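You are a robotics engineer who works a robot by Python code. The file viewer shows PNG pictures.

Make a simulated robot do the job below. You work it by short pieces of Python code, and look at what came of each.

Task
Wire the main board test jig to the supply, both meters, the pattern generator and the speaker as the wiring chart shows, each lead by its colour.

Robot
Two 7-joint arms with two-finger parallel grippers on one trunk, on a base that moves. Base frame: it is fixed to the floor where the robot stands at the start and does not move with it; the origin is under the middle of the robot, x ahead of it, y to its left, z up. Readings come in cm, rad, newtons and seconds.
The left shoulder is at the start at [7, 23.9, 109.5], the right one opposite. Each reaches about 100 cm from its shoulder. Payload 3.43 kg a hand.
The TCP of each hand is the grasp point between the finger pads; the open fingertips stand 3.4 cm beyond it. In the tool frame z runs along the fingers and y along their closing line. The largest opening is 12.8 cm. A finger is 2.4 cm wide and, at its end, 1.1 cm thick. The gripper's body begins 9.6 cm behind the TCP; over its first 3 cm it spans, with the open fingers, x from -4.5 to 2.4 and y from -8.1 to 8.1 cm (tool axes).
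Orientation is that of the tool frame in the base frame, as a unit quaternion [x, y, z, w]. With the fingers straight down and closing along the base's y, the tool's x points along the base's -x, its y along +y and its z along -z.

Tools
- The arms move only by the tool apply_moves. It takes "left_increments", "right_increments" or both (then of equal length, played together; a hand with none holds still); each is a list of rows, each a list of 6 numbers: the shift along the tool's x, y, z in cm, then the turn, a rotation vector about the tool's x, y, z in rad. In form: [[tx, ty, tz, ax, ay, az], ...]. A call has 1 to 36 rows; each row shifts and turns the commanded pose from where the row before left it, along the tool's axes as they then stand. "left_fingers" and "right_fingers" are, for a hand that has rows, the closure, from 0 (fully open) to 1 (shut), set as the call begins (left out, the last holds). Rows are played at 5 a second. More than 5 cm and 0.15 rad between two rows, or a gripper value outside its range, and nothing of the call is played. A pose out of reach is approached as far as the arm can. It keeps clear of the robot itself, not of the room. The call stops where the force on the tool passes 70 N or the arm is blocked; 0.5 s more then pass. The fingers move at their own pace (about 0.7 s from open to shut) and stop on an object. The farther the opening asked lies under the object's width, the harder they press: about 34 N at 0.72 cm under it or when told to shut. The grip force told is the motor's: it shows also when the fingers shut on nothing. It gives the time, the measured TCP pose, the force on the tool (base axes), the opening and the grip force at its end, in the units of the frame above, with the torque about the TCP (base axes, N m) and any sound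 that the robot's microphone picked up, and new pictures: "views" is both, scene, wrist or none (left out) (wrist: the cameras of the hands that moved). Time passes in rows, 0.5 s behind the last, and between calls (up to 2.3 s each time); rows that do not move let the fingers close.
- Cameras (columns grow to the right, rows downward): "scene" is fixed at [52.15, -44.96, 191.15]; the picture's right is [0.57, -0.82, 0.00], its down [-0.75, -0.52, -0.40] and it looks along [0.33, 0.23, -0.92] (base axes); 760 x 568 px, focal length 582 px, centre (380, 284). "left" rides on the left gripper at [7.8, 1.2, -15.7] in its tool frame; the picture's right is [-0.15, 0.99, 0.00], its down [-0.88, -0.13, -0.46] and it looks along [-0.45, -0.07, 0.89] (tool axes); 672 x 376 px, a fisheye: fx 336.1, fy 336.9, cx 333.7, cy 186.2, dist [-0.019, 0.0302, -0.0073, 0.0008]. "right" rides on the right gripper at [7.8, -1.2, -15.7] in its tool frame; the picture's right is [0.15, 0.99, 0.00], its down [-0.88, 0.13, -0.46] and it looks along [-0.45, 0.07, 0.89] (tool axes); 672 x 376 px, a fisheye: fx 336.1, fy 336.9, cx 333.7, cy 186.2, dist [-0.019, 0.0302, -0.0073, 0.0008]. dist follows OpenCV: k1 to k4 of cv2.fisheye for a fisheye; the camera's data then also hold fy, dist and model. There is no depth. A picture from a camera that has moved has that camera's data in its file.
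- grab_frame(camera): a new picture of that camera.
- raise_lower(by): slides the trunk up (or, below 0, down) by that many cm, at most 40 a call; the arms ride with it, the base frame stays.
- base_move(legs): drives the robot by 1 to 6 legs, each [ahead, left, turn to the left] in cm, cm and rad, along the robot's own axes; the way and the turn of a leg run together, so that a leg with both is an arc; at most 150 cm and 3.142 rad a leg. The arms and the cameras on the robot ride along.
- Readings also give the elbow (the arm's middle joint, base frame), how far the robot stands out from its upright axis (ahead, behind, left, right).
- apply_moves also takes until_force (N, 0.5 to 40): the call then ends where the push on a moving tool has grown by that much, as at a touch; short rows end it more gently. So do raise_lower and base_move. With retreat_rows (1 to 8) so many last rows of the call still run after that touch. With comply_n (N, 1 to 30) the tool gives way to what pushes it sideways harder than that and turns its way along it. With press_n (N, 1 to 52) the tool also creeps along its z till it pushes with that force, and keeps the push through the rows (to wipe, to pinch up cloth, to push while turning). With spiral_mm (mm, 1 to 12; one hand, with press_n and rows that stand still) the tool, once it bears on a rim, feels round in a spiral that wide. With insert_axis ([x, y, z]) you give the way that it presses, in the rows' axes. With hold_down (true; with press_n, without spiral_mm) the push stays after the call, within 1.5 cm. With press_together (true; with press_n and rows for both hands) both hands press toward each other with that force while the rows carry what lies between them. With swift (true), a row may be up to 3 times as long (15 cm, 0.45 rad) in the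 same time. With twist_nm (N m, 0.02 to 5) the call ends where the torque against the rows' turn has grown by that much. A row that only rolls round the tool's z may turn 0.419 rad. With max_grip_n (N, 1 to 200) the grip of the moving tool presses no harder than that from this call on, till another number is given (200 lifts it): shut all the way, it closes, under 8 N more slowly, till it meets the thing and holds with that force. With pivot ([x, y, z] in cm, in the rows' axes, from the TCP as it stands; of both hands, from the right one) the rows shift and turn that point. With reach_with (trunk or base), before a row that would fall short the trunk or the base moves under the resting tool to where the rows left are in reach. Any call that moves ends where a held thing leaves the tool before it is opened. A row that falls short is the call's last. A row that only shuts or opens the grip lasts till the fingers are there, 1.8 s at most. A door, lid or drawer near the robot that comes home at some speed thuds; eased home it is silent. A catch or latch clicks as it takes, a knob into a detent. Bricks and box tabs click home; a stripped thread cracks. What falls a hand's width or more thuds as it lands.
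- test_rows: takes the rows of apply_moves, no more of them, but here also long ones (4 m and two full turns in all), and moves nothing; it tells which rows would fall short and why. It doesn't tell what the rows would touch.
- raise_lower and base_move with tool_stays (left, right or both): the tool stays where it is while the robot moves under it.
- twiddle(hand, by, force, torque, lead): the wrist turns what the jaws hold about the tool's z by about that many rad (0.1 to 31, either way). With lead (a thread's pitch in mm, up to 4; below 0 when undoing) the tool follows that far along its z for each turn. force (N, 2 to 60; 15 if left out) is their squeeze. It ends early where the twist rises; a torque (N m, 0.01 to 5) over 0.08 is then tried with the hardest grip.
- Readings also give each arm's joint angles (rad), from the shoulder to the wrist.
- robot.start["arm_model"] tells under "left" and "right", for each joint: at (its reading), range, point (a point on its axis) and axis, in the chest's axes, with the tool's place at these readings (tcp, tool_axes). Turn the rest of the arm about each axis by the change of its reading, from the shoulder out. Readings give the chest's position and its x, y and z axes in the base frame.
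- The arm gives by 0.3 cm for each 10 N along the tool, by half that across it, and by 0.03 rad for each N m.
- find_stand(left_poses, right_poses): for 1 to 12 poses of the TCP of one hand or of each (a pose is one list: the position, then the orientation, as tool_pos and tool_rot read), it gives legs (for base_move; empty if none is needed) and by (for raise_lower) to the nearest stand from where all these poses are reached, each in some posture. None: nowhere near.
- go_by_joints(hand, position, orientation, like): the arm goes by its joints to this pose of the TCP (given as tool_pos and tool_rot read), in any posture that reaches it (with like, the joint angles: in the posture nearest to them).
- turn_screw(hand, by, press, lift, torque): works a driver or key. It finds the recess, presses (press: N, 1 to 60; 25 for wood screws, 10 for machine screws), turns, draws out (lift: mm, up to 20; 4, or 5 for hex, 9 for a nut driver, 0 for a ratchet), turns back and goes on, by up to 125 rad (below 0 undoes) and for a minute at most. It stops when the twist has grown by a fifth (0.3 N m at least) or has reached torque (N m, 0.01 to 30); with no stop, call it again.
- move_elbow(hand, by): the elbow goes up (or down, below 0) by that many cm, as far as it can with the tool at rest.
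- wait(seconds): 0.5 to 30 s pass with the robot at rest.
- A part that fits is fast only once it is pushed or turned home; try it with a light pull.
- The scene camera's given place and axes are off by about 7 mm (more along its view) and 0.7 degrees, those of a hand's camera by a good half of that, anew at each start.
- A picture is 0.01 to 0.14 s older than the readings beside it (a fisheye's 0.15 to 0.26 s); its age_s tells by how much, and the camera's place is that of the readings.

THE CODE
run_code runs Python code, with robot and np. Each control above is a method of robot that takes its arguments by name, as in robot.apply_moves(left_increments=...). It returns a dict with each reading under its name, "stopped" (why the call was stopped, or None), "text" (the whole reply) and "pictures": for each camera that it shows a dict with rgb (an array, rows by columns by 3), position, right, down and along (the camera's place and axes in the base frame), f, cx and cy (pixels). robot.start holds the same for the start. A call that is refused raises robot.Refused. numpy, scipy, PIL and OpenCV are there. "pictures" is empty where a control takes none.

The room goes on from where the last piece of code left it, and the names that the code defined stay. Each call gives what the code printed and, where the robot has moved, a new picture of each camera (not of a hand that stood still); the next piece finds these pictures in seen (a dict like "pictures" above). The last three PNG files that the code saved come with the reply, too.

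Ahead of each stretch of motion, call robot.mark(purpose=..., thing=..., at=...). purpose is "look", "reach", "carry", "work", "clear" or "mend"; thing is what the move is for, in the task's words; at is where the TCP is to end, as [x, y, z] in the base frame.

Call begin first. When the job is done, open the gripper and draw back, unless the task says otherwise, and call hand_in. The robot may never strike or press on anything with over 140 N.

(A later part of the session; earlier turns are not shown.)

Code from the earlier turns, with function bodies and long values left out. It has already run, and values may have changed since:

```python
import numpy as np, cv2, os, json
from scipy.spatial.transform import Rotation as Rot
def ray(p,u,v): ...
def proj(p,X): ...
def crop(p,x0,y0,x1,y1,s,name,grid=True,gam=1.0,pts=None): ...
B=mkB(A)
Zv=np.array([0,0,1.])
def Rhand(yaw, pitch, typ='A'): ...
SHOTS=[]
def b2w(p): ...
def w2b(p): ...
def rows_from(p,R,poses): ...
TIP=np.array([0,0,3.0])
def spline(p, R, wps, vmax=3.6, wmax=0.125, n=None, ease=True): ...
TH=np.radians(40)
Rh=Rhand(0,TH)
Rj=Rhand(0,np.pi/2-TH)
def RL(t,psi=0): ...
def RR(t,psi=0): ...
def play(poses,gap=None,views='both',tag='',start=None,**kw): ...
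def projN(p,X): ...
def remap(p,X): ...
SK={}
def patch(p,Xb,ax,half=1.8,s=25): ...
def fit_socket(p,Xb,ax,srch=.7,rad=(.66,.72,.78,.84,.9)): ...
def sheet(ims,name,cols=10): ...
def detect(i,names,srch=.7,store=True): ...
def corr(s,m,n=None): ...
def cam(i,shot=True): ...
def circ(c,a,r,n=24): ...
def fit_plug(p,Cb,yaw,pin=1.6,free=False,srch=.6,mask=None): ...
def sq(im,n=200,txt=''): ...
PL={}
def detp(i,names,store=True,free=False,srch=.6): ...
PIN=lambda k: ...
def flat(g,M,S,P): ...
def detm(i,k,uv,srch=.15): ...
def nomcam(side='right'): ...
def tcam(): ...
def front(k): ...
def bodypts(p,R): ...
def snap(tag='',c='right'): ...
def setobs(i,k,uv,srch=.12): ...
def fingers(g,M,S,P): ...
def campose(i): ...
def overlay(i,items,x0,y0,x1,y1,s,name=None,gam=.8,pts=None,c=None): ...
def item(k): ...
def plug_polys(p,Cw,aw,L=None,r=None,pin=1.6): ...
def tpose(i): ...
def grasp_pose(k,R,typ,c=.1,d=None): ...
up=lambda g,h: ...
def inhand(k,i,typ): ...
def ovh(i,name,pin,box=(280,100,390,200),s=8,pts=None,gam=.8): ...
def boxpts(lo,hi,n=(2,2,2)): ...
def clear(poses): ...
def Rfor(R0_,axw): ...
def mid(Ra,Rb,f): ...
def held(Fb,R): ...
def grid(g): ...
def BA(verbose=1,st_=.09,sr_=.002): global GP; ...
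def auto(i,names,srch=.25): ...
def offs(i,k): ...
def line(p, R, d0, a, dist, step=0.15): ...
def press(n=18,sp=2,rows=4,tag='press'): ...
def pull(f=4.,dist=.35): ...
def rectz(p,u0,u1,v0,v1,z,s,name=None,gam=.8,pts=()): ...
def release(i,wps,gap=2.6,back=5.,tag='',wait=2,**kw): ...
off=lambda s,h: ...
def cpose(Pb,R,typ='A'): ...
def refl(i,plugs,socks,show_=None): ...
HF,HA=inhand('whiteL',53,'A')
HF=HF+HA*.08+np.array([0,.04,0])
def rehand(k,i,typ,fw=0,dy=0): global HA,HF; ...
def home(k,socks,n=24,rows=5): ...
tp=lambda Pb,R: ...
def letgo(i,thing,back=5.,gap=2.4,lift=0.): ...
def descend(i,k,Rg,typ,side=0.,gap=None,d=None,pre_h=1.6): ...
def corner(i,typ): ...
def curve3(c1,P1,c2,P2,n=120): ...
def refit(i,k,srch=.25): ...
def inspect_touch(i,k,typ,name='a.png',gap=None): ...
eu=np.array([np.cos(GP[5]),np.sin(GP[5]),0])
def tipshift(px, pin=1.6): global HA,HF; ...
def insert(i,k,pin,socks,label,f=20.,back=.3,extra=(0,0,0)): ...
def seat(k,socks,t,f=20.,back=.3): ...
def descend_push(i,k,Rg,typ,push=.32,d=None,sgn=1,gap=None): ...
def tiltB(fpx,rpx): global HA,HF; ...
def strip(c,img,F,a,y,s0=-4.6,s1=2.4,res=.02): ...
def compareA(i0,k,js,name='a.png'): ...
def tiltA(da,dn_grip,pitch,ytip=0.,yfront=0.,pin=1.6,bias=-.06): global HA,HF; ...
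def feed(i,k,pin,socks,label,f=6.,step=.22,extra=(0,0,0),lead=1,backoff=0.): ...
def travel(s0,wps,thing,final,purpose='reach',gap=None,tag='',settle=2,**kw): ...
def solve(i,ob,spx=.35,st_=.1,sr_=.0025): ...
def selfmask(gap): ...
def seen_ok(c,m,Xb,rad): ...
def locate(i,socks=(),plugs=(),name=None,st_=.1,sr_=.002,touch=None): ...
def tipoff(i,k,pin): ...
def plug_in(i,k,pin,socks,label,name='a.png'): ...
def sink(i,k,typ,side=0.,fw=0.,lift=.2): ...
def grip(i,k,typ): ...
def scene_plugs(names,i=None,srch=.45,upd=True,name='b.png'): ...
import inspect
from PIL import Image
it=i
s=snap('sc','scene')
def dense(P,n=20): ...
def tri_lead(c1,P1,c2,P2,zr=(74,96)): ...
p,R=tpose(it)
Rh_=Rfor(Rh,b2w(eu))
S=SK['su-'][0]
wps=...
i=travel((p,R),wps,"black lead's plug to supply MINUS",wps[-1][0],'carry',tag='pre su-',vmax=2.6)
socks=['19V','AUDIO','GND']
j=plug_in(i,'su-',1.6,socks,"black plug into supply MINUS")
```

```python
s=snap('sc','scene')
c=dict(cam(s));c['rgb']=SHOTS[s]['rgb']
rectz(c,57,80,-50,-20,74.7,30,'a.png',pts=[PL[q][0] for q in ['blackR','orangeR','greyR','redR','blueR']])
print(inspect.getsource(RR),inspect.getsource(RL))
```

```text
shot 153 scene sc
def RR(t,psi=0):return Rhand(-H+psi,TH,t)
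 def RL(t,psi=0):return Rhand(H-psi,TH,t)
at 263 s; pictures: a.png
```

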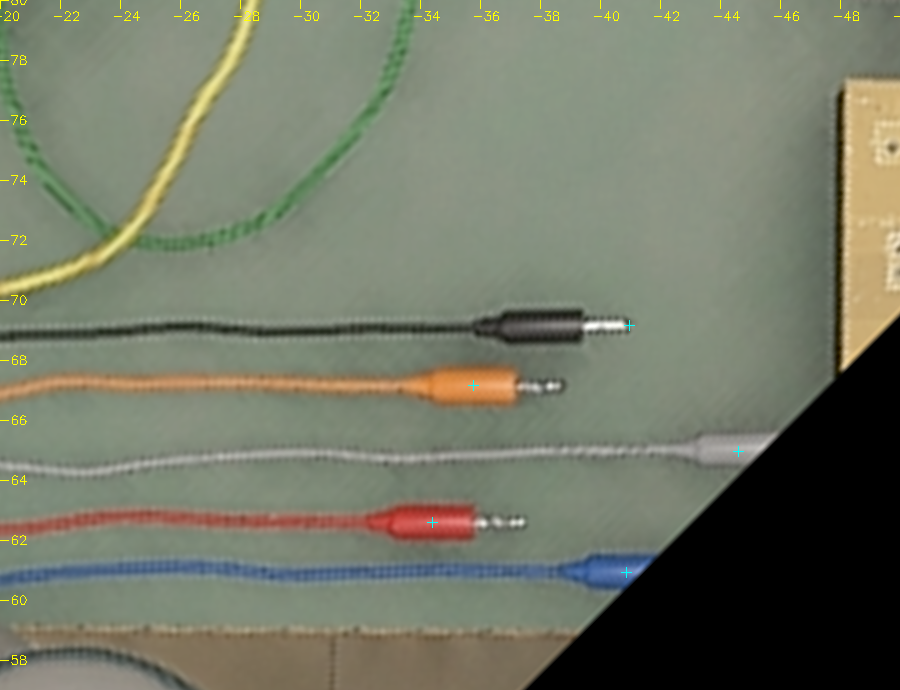

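```python
k='blackR';PL[k]=[np.array([69.15,-38.1,74.7]),-1.57]
scene_plugs(['blackR','orangeR','redR'],name='b.png')
Rg=Rhand(PL[k][1],TH,'B');G=grasp_pose(k,Rg,'B',c=0,d=1.);pre=(G[0]+b2w([.15,.3,2.8]),Rg)
p,R=tpose(j)
print(w2b(p+R@TIP), Rot.from_matrix(Rg@R.T).as_rotvec()@B)
for f in(.25,.5,.75):
    M=mid(R,Rg,f);print(f,np.round(w2b(M[:,2]),2),np.round(w2b(M[:,0]),2))
```

```text
blackR [ 69.11 -38.04  74.7 ] -1.553 moved [-0.04  0.06] 22.2
orangeR [ 67.14 -35.8   74.71] -1.57 moved [-0.01 -0.02] 22.2
redR [ 62.59 -34.39  74.71] -1.574 moved [-0.    0.01] 23.6
[85.85  6.36 78.48] [-1.33  1.34  1.13]
0.25 [ 0.52 -0.08 -0.85] [0.79 0.41 0.45]
0.5 [ 0.26 -0.27 -0.93] [ 0.71  0.7  -0.  ]
0.75 [ 0.07 -0.52 -0.85] [ 0.42  0.79 -0.45]
at 263 s; pictures: b.png
```

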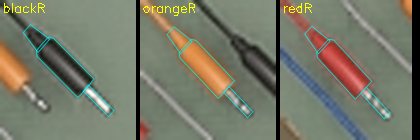

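```python
e0=(p-R[:,2]*4.,R)
wps=[tp([75.,6.5,83.],R),tp([68.5,2.,86.],mid(R,Rg,.15)),tp([66.5,-17.,87.5],mid(R,Rg,.6)),tp([68.5,-34.,84.5],mid(R,Rg,.95)),pre]
ps=spline(*e0,wps);print(clear(ps));print(robot.test_rows(right_increments=rows_from(p,R,[e0]+ps))['text'][:300])
e=letgo(j,"black lead's plug",back=4.,gap=2.2)
i=travel(e,wps,"black lead's right plug",G[0],gap=1.62,tag='pre blackR')
locate(i,['BV','AC','5V'],['orangeR','redR','blueR','greyR'],name='c.png');refit(i,k)
overlay(i,[item(k),item('orangeR')],240,80,430,230,6,'a.png')
```

```text
{}
every row is in reach
t=264.7 stop=None right tcpB=[80.21  6.46 82.74] zB=[ 0.77 -0.01 -0.64] F=[-0.88 -0.17 -0.3 ] gap=2.23 grip=0.0 q=[ 1.27  0.35 -1.43  1.57 -2.71  1.46  1.43] elbB=[ 52.76 -25.72  98.09]
   right joints allow a turn about the tool's z of: [1.745, -5.061]
   err [-0.29  0.06 -0.24] [-0.002, 0.0, -0.003] rows 5
clear {} 23
t=269.8 stop=None right tcpB=[ 69.17 -36.26  79.96] zB=[-0.   -0.77 -0.64] F=[ 0.43 -0.12  0.5 ] gap=1.65 grip=0.0 q=[ 1.73  0.68 -2.24  1.56 -1.87  1.77 -0.5 ] elbB=[ 50.06 -40.29 113.22]
   right joints allow a turn about the tool's z of: [3.491, -2.443]
   err [-0.13  0.05 -0.08] [-0.003, 0.006, 0.002] rows 25
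  shot 154 right pre blackR
  loc 154 4 rms 0.4 [-0.17 -0.   -0.05] {}
blackR [ 69.16 -37.98  74.7 ] -1.546 [0.01 0.12] 17.4
at 270 s; pictures: scene, right, c.png, a.png
```

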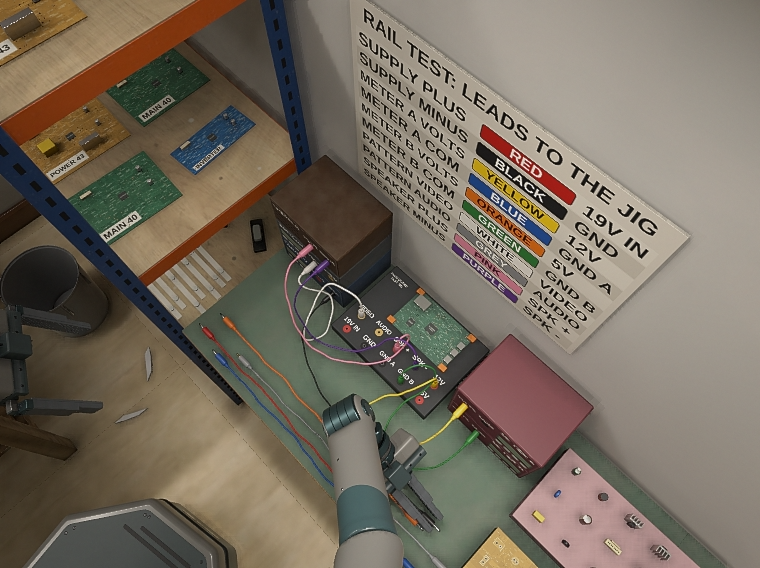

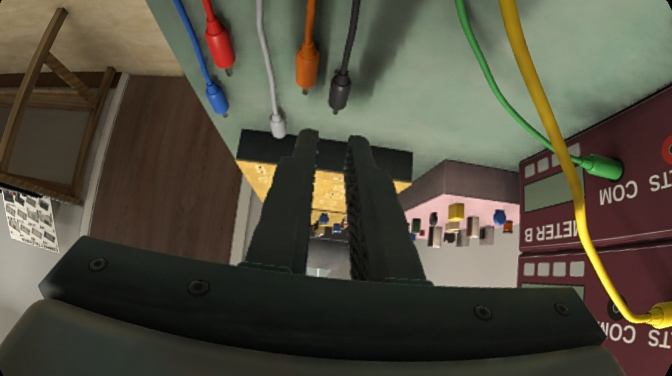

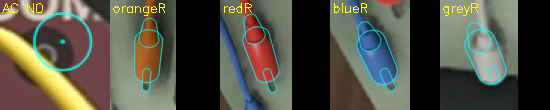

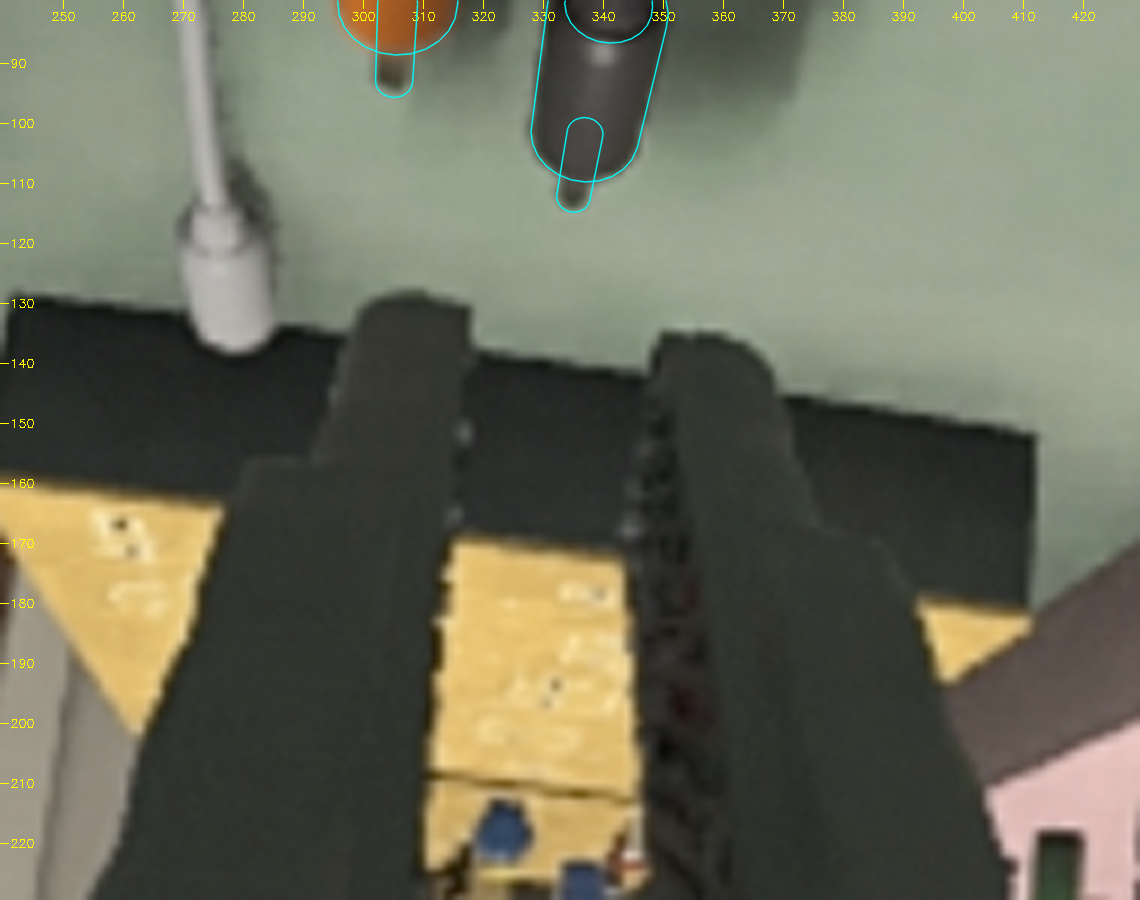

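```python
PL[k]=[np.array([69.14,-38.03,74.7]),-1.55];Rg=Rhand(-1.53,TH,'B')
p,R=tpose(i)
def gp(d,side,h):
    G=grasp_pose(k,Rg,'B',c=0,d=d);return (G[0]+b2w([side,0,h]),Rg)
ps=spline(p,R,[gp(.85,.13,1.6),gp(.85,.13,.7)],vmax=1.5,ease=False)+[gp(.85,.13,.35),gp(.85,.3,.22),gp(.95,.58,.2),gp(1.35,.66,.2),gp(1.8,.66,.18)]+[gp(1.87,.64,h) for h in(.1,0,-.1,-.2,-.3,-.4)]
r=play(ps,start=(p,R),until_force=4.,tag='touch '+k,views='none');i=snap('touch '+k)
locate(i,[],['redR','blueR','greyR','orangeR'],name='c.png')
crop(SHOTS[i],250,70,410,210,7,'b.png',gam=.7)
c=corner(i,'B')
```

```text
t=273.2 stop=stopped in row 12 (right hand): the force on the tool changed by as much as was asked; the commanded pose now lies on the row's line, as far along as the tool got right tcpB=[ 69.76 -35.5   77.14] zB=[ 0.03 -0.77 -0.64] F=[-0.22 -0.45  0.7 ] gap=1.65 grip=0.0 q=[ 1.67  0.65 -2.25  1.53 -1.91  1.72 -0.5 ] elbB=[ 50.74 -39.34 111.43]
   right joints allow a turn about the tool's z of: [3.665, -2.443] | stopped in row 12 (right hand): the force on the tool changed by as much as was asked; the commanded pose now lies on the row's line, as far along as the tool got
   err [0.06 0.18 0.3 ] [-0.0, 0.003, 0.004] rows 13
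  shot 155 right touch blackR
  loc 155 4 rms 1.75 [-0.06  0.21  0.07] {'blueR': [1.6, -1.3], 'greyR': [-1.9, -4.0]}
corner [ 69.82 -37.5   74.07] above mat -0.07
at 273 s; pictures: scene, right, c.png, b.png
```

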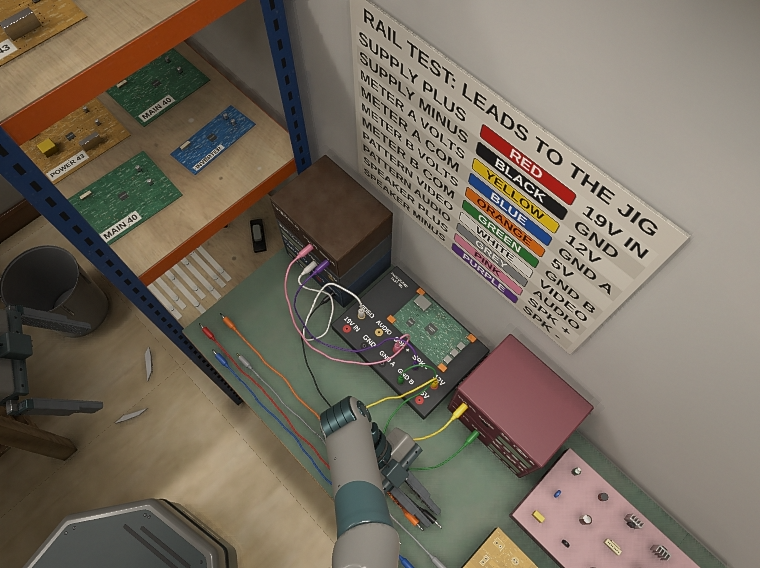

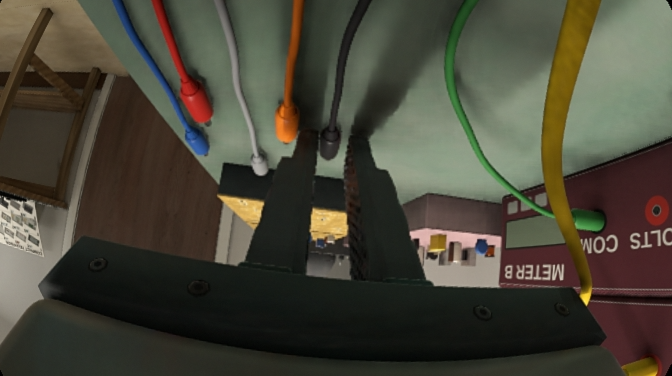

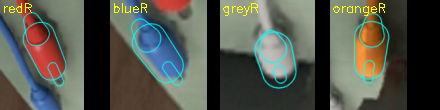

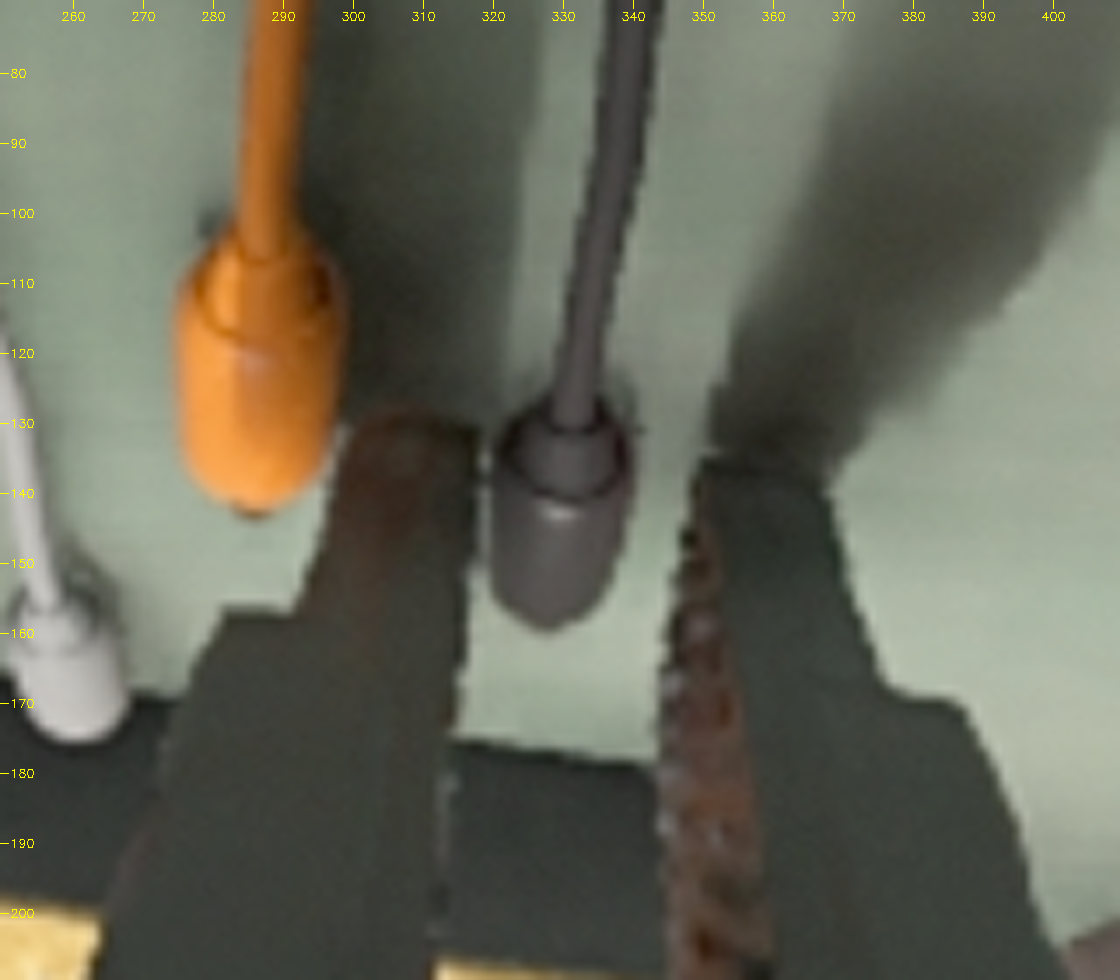

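```python
locate(i,['BV'],['redR','orangeR'],name='c.png',touch='B')
PL[k]=[np.array([69.58,-38.03,74.7]),-1.52]
C,y,z,q,im=fit_plug(cam(i),*PL[k],pin=1.6,srch=.15);print(C,y,z,q)
print(inspect_touch(i,k,'B','a.png'));it=i
j=grip(i,k,'B');ovh(j,'b.png',1.6,box=(290,100,380,190),s=9)
```

```text
loc 155 3 rms 0.19 [-0.06  0.21  0.11] {}
[ 69.66 -37.81  74.7 ] -1.4917040460020374 [0.08 0.22 0.03] 16.23346519470215
corner [ 69.81 -37.54  74.07] above mat -0.06
d 1.82 side 0.25
-0.06012337966187431
t=274.1 stop=None right tcpB=[ 69.71 -35.47  77.14] zB=[ 0.03 -0.77 -0.64] F=[0.13 0.94 1.  ] gap=1.02 grip=34.5 q=[ 1.67  0.66 -2.25  1.53 -1.91  1.72 -0.5 ] elbB=[ 50.74 -39.34 111.43]
   right joints allow a turn about the tool's z of: [3.665, -2.443]
   err [-0.02  0.25 -0.04] [-0.002, 0.0, -0.002] rows 3
  shot 156 right grip blackR
HF [-0.45  0.    4.4 ] [-0.64  0.    0.77]
at 274 s; pictures: scene, right, c.png, a.png, b.png
```

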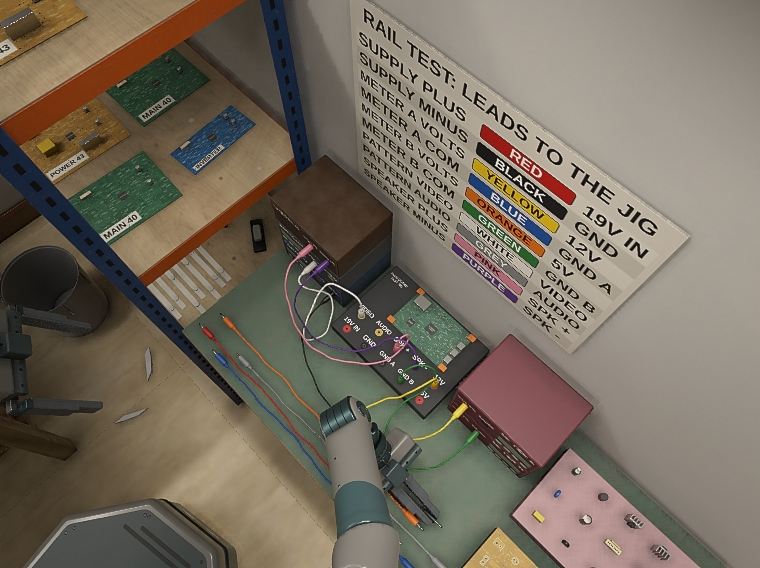

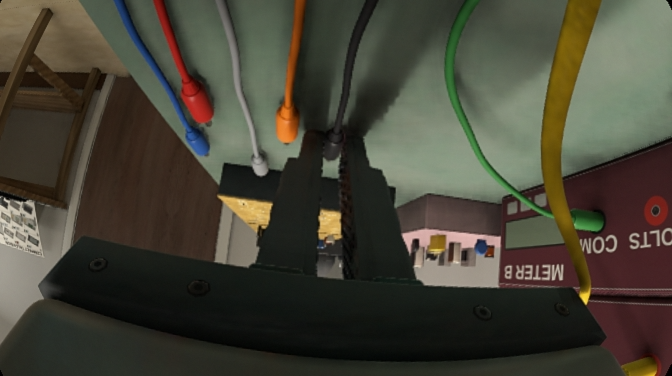

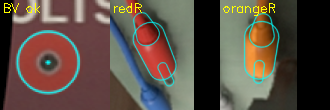

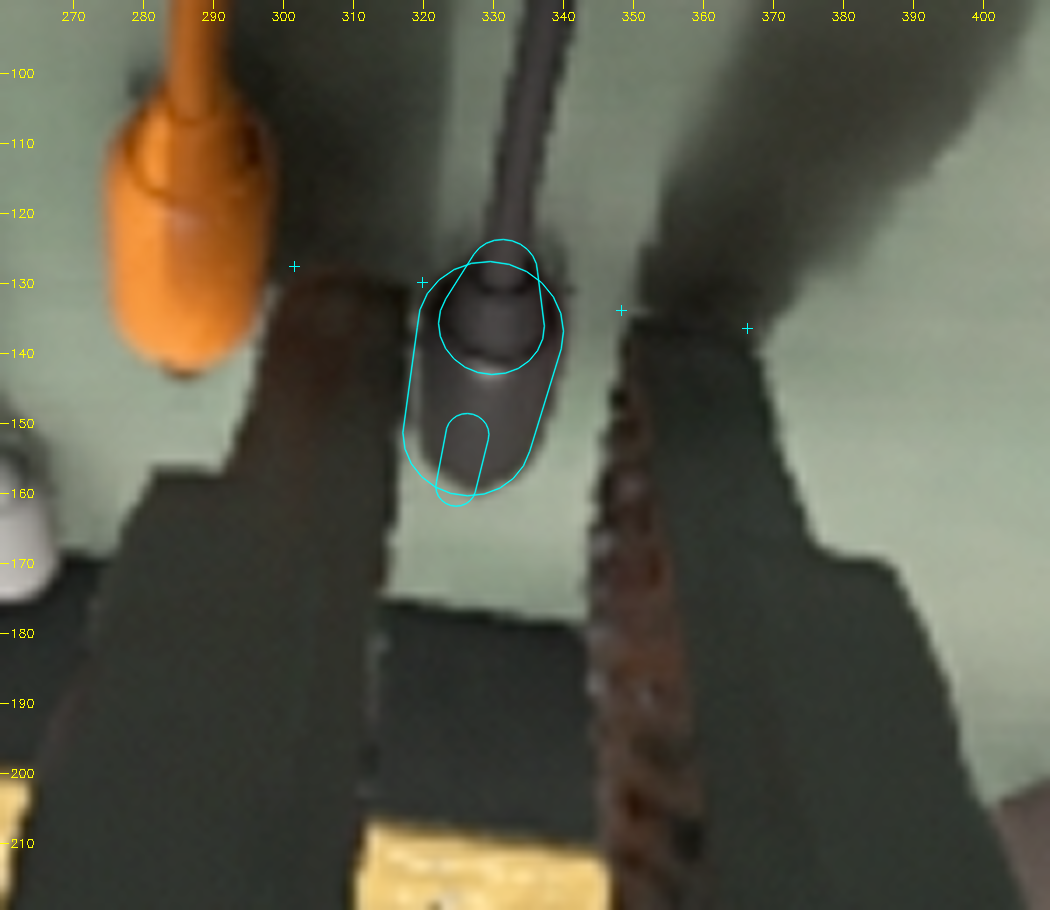

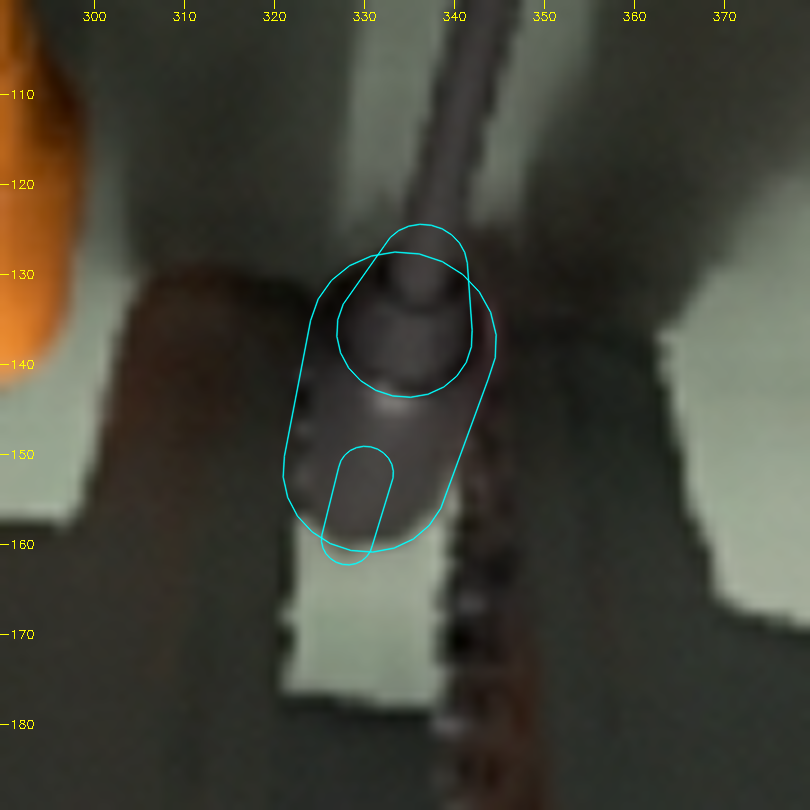

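```python
s=snap('sc','scene')
ims=[]
for q in (153,s):
    c=dict(cam(q));c['rgb']=SHOTS[q]['rgb']
    p,R=tpose(it);F=w2b(p+R@HF);T=w2b(p+R@(HF+HA*1.6))
    ims.append(rectz(c,65,73,-43,-34,74.7,60,pts=[F,T]))
Image.fromarray(np.hstack(ims)).save('a.png');print(F,T)
print(np.round(w2b(Rj[:,2]),2),np.round(w2b(Rj[:,0]),2))
```

```text
shot 157 scene sc
[ 69.89 -39.37  74.7 ] [ 69.96 -40.97  74.7 ]
[ 0.64 -0.   -0.77] [ 0.77 -0.    0.64]
at 274 s; pictures: a.png
```

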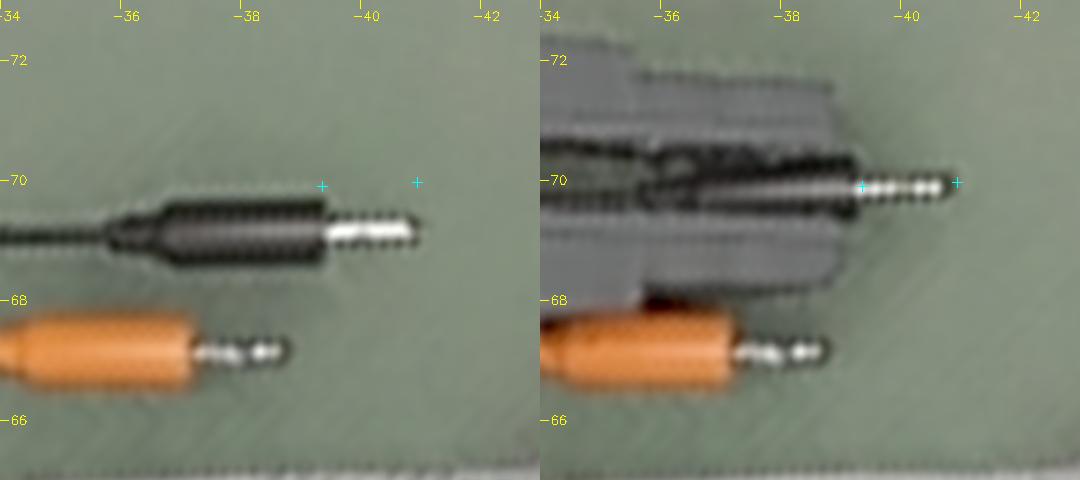

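```python
HF=HF-HA*.13;tipshift(-.6)
l=snap('l','left')
crop(SHOTS[s],260,230,470,430,5,'a.png',gam=.8)
crop(SHOTS[l],230,130,450,290,5,'b.png',gam=.8);pass
```

```text
shot 158 left l
at 274 s; pictures: a.png, b.png
```

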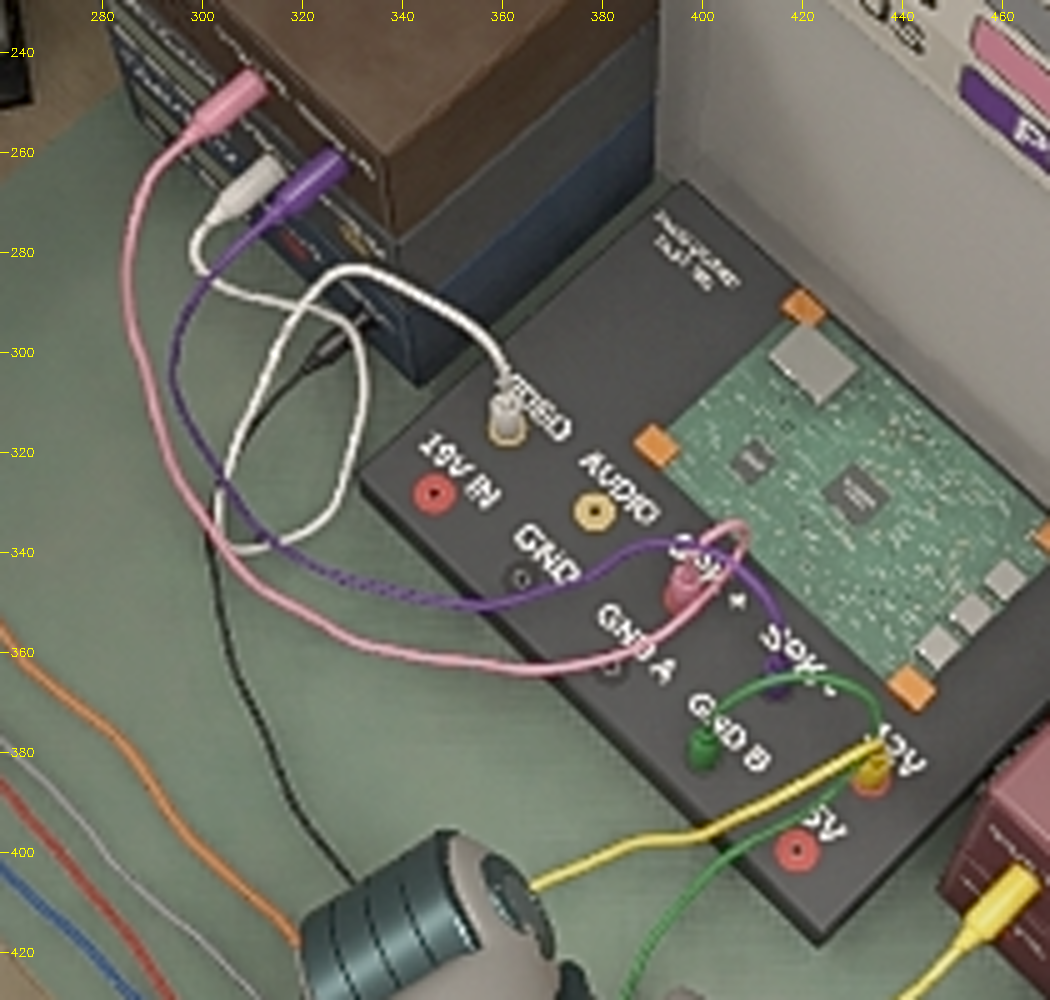

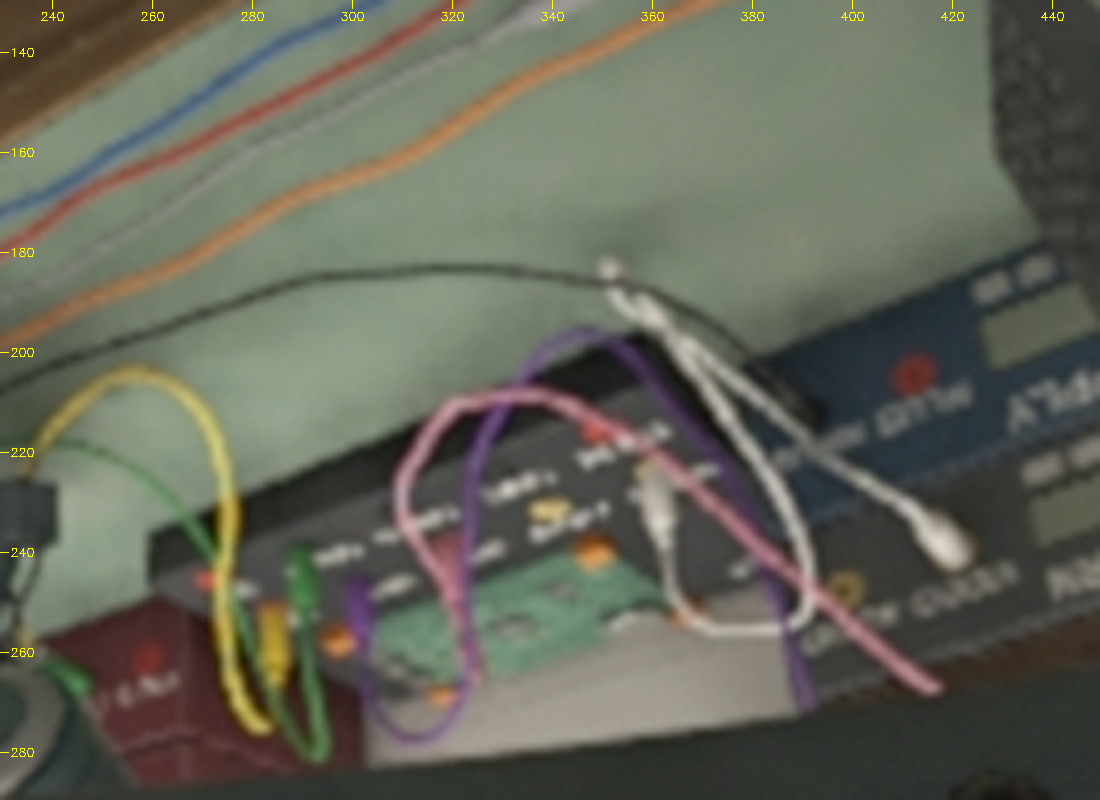

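```python
cs,cl=cam(s),cam(l)
print('purple');print(tri_lead(cs,[(294,302),(304,325),(316,339),(335,347),(355,351),(375,347),(388,339),(398,338),(410,346),(415,356)],cl,[(391,270),(385,243),(376,225),(364,207),(353,197),(345,196),(337,201),(330,210),(324,222),(323,245),(323,266),(318,276),(311,278),(305,273),(302,262)]))
print('pink');print(tri_lead(cs,[(286,295),(295,325),(308,344),(330,357),(350,362),(370,363),(388,358),(402,348),(408,338)],cl,[(416,267),(385,243),(362,222),(347,212),(335,208),(322,210),(313,218),(309,228),(314,240),(321,253),(325,265)]))
print('white VIDEO');print(tri_lead(cs,[(359,301),(345,289),(331,283),(319,291),(310,311),(303,333),(309,340),(323,334),(331,317),(329,296),(312,290),(299,281)],cl,[(364,248),(369,255),(386,255),(391,246),(386,228),(372,207),(360,191),(351,183),(355,190),(370,200),(390,217),(412,233)]))
print('yellow');print(tri_lead(cs,[(436,378),(420,386),(400,396),(387,398),(367,407)],cl,[(283,274),(277,270),(274,255),(275,235),(273,219),(267,208),(256,204),(246,209),(237,219)]))
print('green');print(tri_lead(cs,[(435,375),(430,384),(420,392),(404,402),(392,415),(385,427)],cl,[(292,281),(286,274),(279,254),(272,238),(262,227),(250,220),(238,218)]))
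```

```text
purple
[[ 78.3   7.   86.9   0.1]
 [ 77.6   4.5  80.1   0.3]
 [ 77.9   1.7  76.7   0.2]
 [ 78.1  -4.5  84.6   0.1]
 [ 81.5  -6.2  78.2   0.1]
 [ 84.8  -8.6  78.9   0.1]
 [ 86.2 -10.7  85.4   0.1]
 [ 88.  -11.7  84.3   0.1]
 [ 88.1 -14.7  85.6   0.1]
 [ 87.9 -16.3  83.4   0.2]]
pink
[[ 77.8   8.2  89.3   0.5]
 [ 75.8   4.4  83.8   0.1]
 [ 74.1  -2.1  89.7   0.1]
 [ 76.2  -5.2  84.    0. ]
 [ 79.4  -6.9  77.    0.1]
 [ 81.9 -10.1  77.9   0.1]
 [ 85.3 -11.8  77.5   0.2]
 [ 88.5 -12.6  78.8   0.2]
 [ 90.1 -12.5  81.5   0. ]]
white VIDEO
[[88.1 -0.7 83.8  0.1]
 [87.5  2.4 85.7  0.2]
 [87.7  7.3 80.5  0.6]
 [83.8  6.1 84.7  0.2]
 [80.4  5.7 80.6  0.1]
 [76.8  4.5 76.8  0.3]
 [77.   3.2 74.8  0.6]
 [80.1  2.3 74.1  0.1]
 [83.7  3.5 75.3  0.1]
 [85.8  6.  79.   0.1]
 [82.1  5.8 88.3  0.2]
 [82.3 10.3 85.2  0.2]]
yellow
[[ 87.7 -22.1  82.9   1.3]
 [ 84.3 -21.   83.4   0.2]
 [ 81.1 -19.2  79.5   0.1]
 [ 79.3 -17.4  77.8   0.2]
 [ 75.7 -15.4  75.    0.2]]
green
[[ 87.9 -21.6  83.2   0.2]
 [ 86.6 -21.8  80.5   0. ]
 [ 84.6 -21.2  78.4   0.1]
 [ 81.3 -20.2  76.6   0.2]
 [ 78.1 -20.1  75.3   0.3]
 [ 75.5 -20.7  74.7   0.2]]
at 274 s; pictures: none, as the robot has not moved
```

```python
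p,R=tpose(it);Rj_=Rfor(Rj,-Zv);S=SK['GND'][0]
wps=[(p+Zv*3+b2w([-.3,.3,0]),R),held([68.5,-31.,83.],mid(R,Rj_,.25)),held([71.,-16.,86.],mid(R,Rj_,.7)),held([80.,-6.8,85.],Rj_),held(S+[0,0,4.],Rj_),held(S+[0,0,2.3],Rj_)]
i=travel((p,R),wps,"black lead's plug to jig GND",wps[-1][0],'carry',tag='pre GND')
socks=['GND','19V','AUDIO','GNDA','5V','BV','AC','pA','su+']
locate(i,socks,name='c.png');offs(i,'GND');ovh(i,'a.png',1.6,box=(260,100,410,240),s=7,pts=[proj(cam(i),b2w(S))])
```

```text
clear {} 22
t=279.0 stop=None right tcpB=[81.53 -6.33 82.77] zB=[ 0.64 -0.01 -0.76] F=[-0.52 -0.5   0.1 ] gap=1.02 grip=34.6 q=[ 1.54  0.59 -1.77  1.63 -2.33  1.2   1.45] elbB=[ 51.87 -36.09 108.58]
   right joints allow a turn about the tool's z of: [2.269, -4.887]
   err [ 0.23  0.   -0.14] [0.001, -0.002, -0.002] rows 24
  shot 159 right pre GND
  loc 159 4 rms 0.19 [ 0.07 -0.01 -0.19] {}
front [83.93 -6.33 79.6 ] axis [0.002, 0.001, -1.0] dist along 2.52 lateral need [-0.16 -0.03 -0.  ]
at 279 s; pictures: scene, right, c.png, a.png
```

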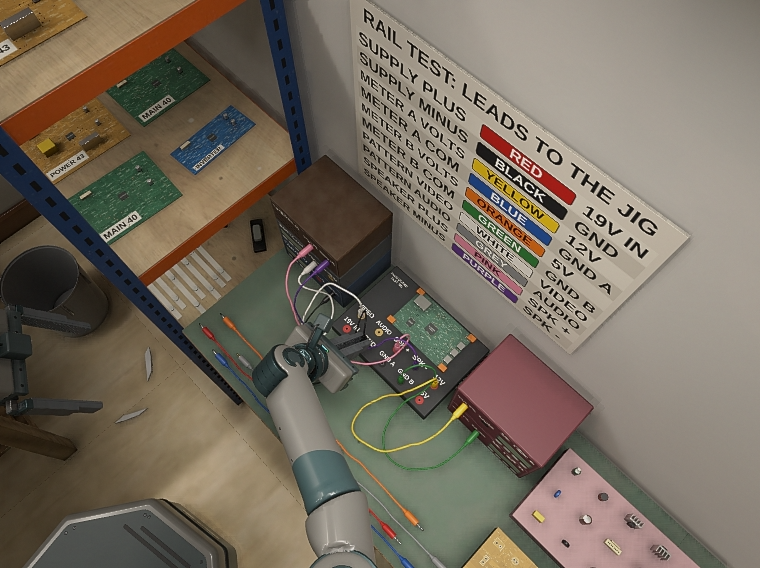

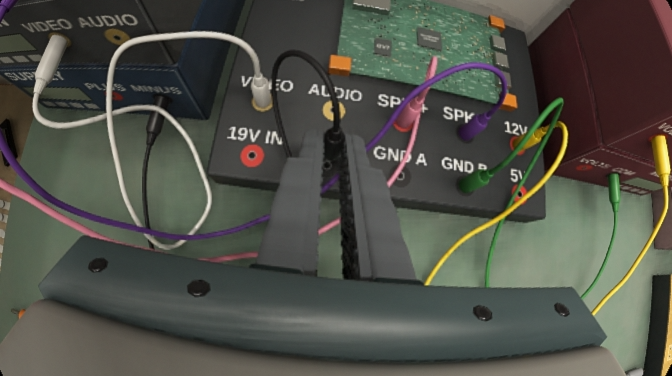

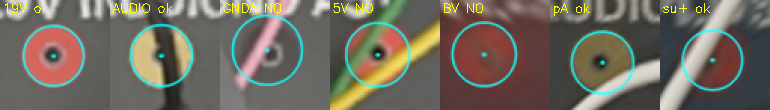

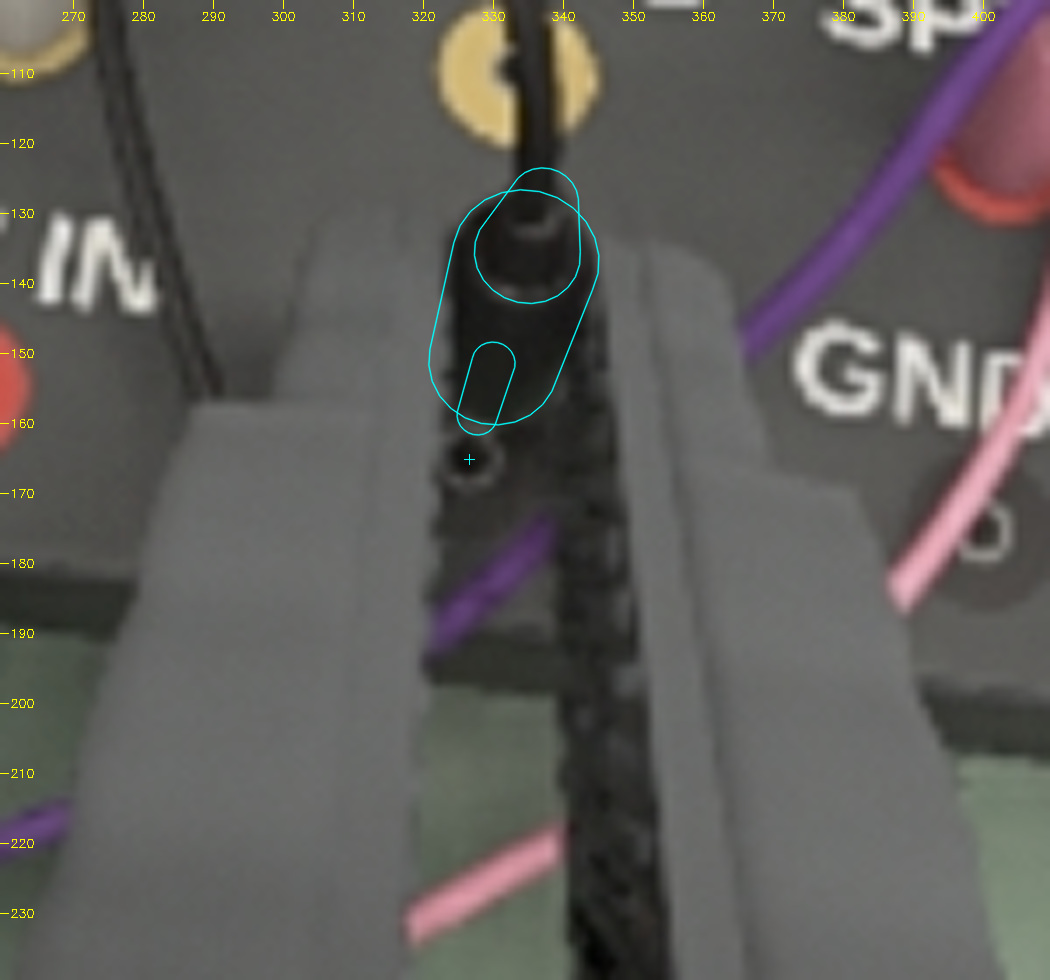

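```python
socks=['19V','pA','su+','AUDIO']
j=plug_in(i,'GND',1.6,socks,"black plug into jig GND")
```

```text
tip gap 0.92 side [-0.16 -0.02  0.  ]
tip gap 0.92 side [-0.12 -0.02  0.  ]
t=281.5 stop=stopped in row 10 (right hand): the force on the tool changed by as much as was asked; the commanded pose now lies on the row's line, as far along as the tool got right tcpB=[81.32 -6.23 81.12] zB=[ 0.65 -0.   -0.76] F=[-1.36  1.27 -1.4 ] gap=1.02 grip=33.9 q=[ 1.51  0.59 -1.77  1.63 -2.37  1.19  1.47] elbB=[ 51.56 -36.31 107.58]
   right joints allow a turn about the tool's z of: [2.094, -4.887] | stopped in row 10 (right hand): the force on the tool changed by as much as was asked; the commanded pose now lies on the row's line, as far along as the tool got
   err [-0.01  0.1   0.44] [0.004, -0.006, 0.004] rows 10
  shot 160 right in GND
  loc 160 3 rms 0.81 [-0.  -0.  -0.1] {'su+': [-2.0, -0.1]}
front [83.71 -6.3  77.73] axis [0.007, 0.003, -1.0] dist along 0.65 lateral need [ 0.06 -0.05  0.  ]
t=284.8 stop=None right tcpB=[81.22 -6.4  80.65] zB=[ 0.64 -0.01 -0.77] F=[-2.18 -0.31 -2.6 ] gap=1.02 grip=33.9 q=[ 1.5   0.59 -1.77  1.62 -2.37  1.19  1.46] elbB=[ 51.93 -35.85 107.  ]
   right joints allow a turn about the tool's z of: [2.094, -4.887] | a touch in row 10; it went on from row 14 | heard: snap
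  shot 161 right home GND
  loc 161 2 rms 0.01 [ 0.02 -0.04 -0.02] {}
front [83.74 -6.31 77.21] axis [0.001, -0.001, -1.0] dist along 0.13 lateral need [ 0.04 -0.04  0.  ]
SEATED
at 285 s; pictures: scene, right, a.png
```

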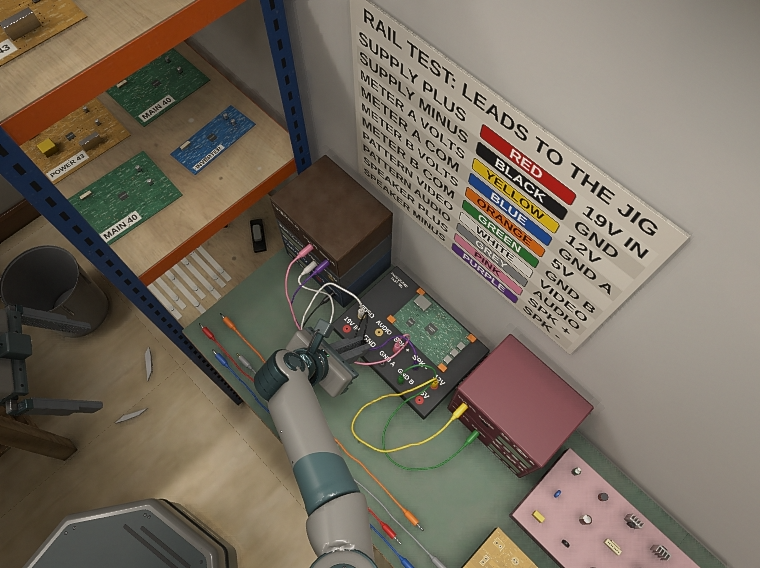

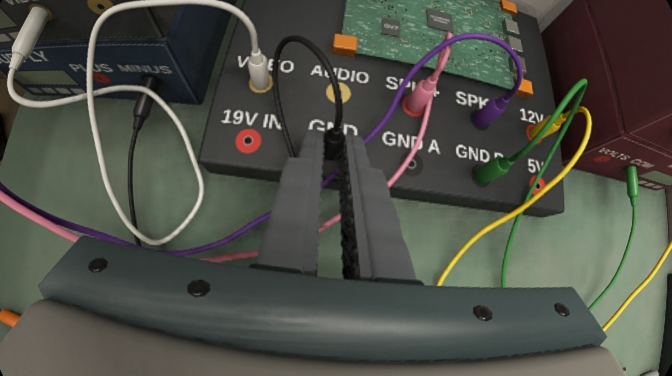

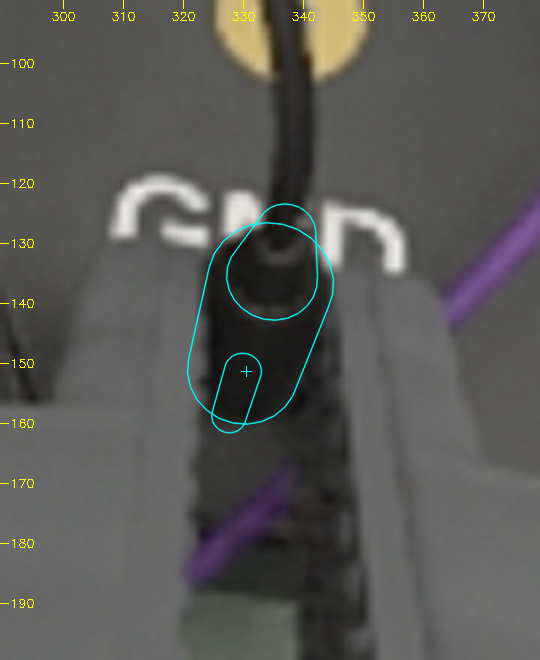

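```python
l=snap('l','left');s=snap('sc','scene')
crop(SHOTS[l],190,70,450,290,5,'b.png',gam=.8)
crop(SHOTS[s],190,230,490,568,3,'a.png',gam=.8);pass
```

```text
shot 162 left l
  shot 163 scene sc
at 285 s; pictures: b.png, a.png
```

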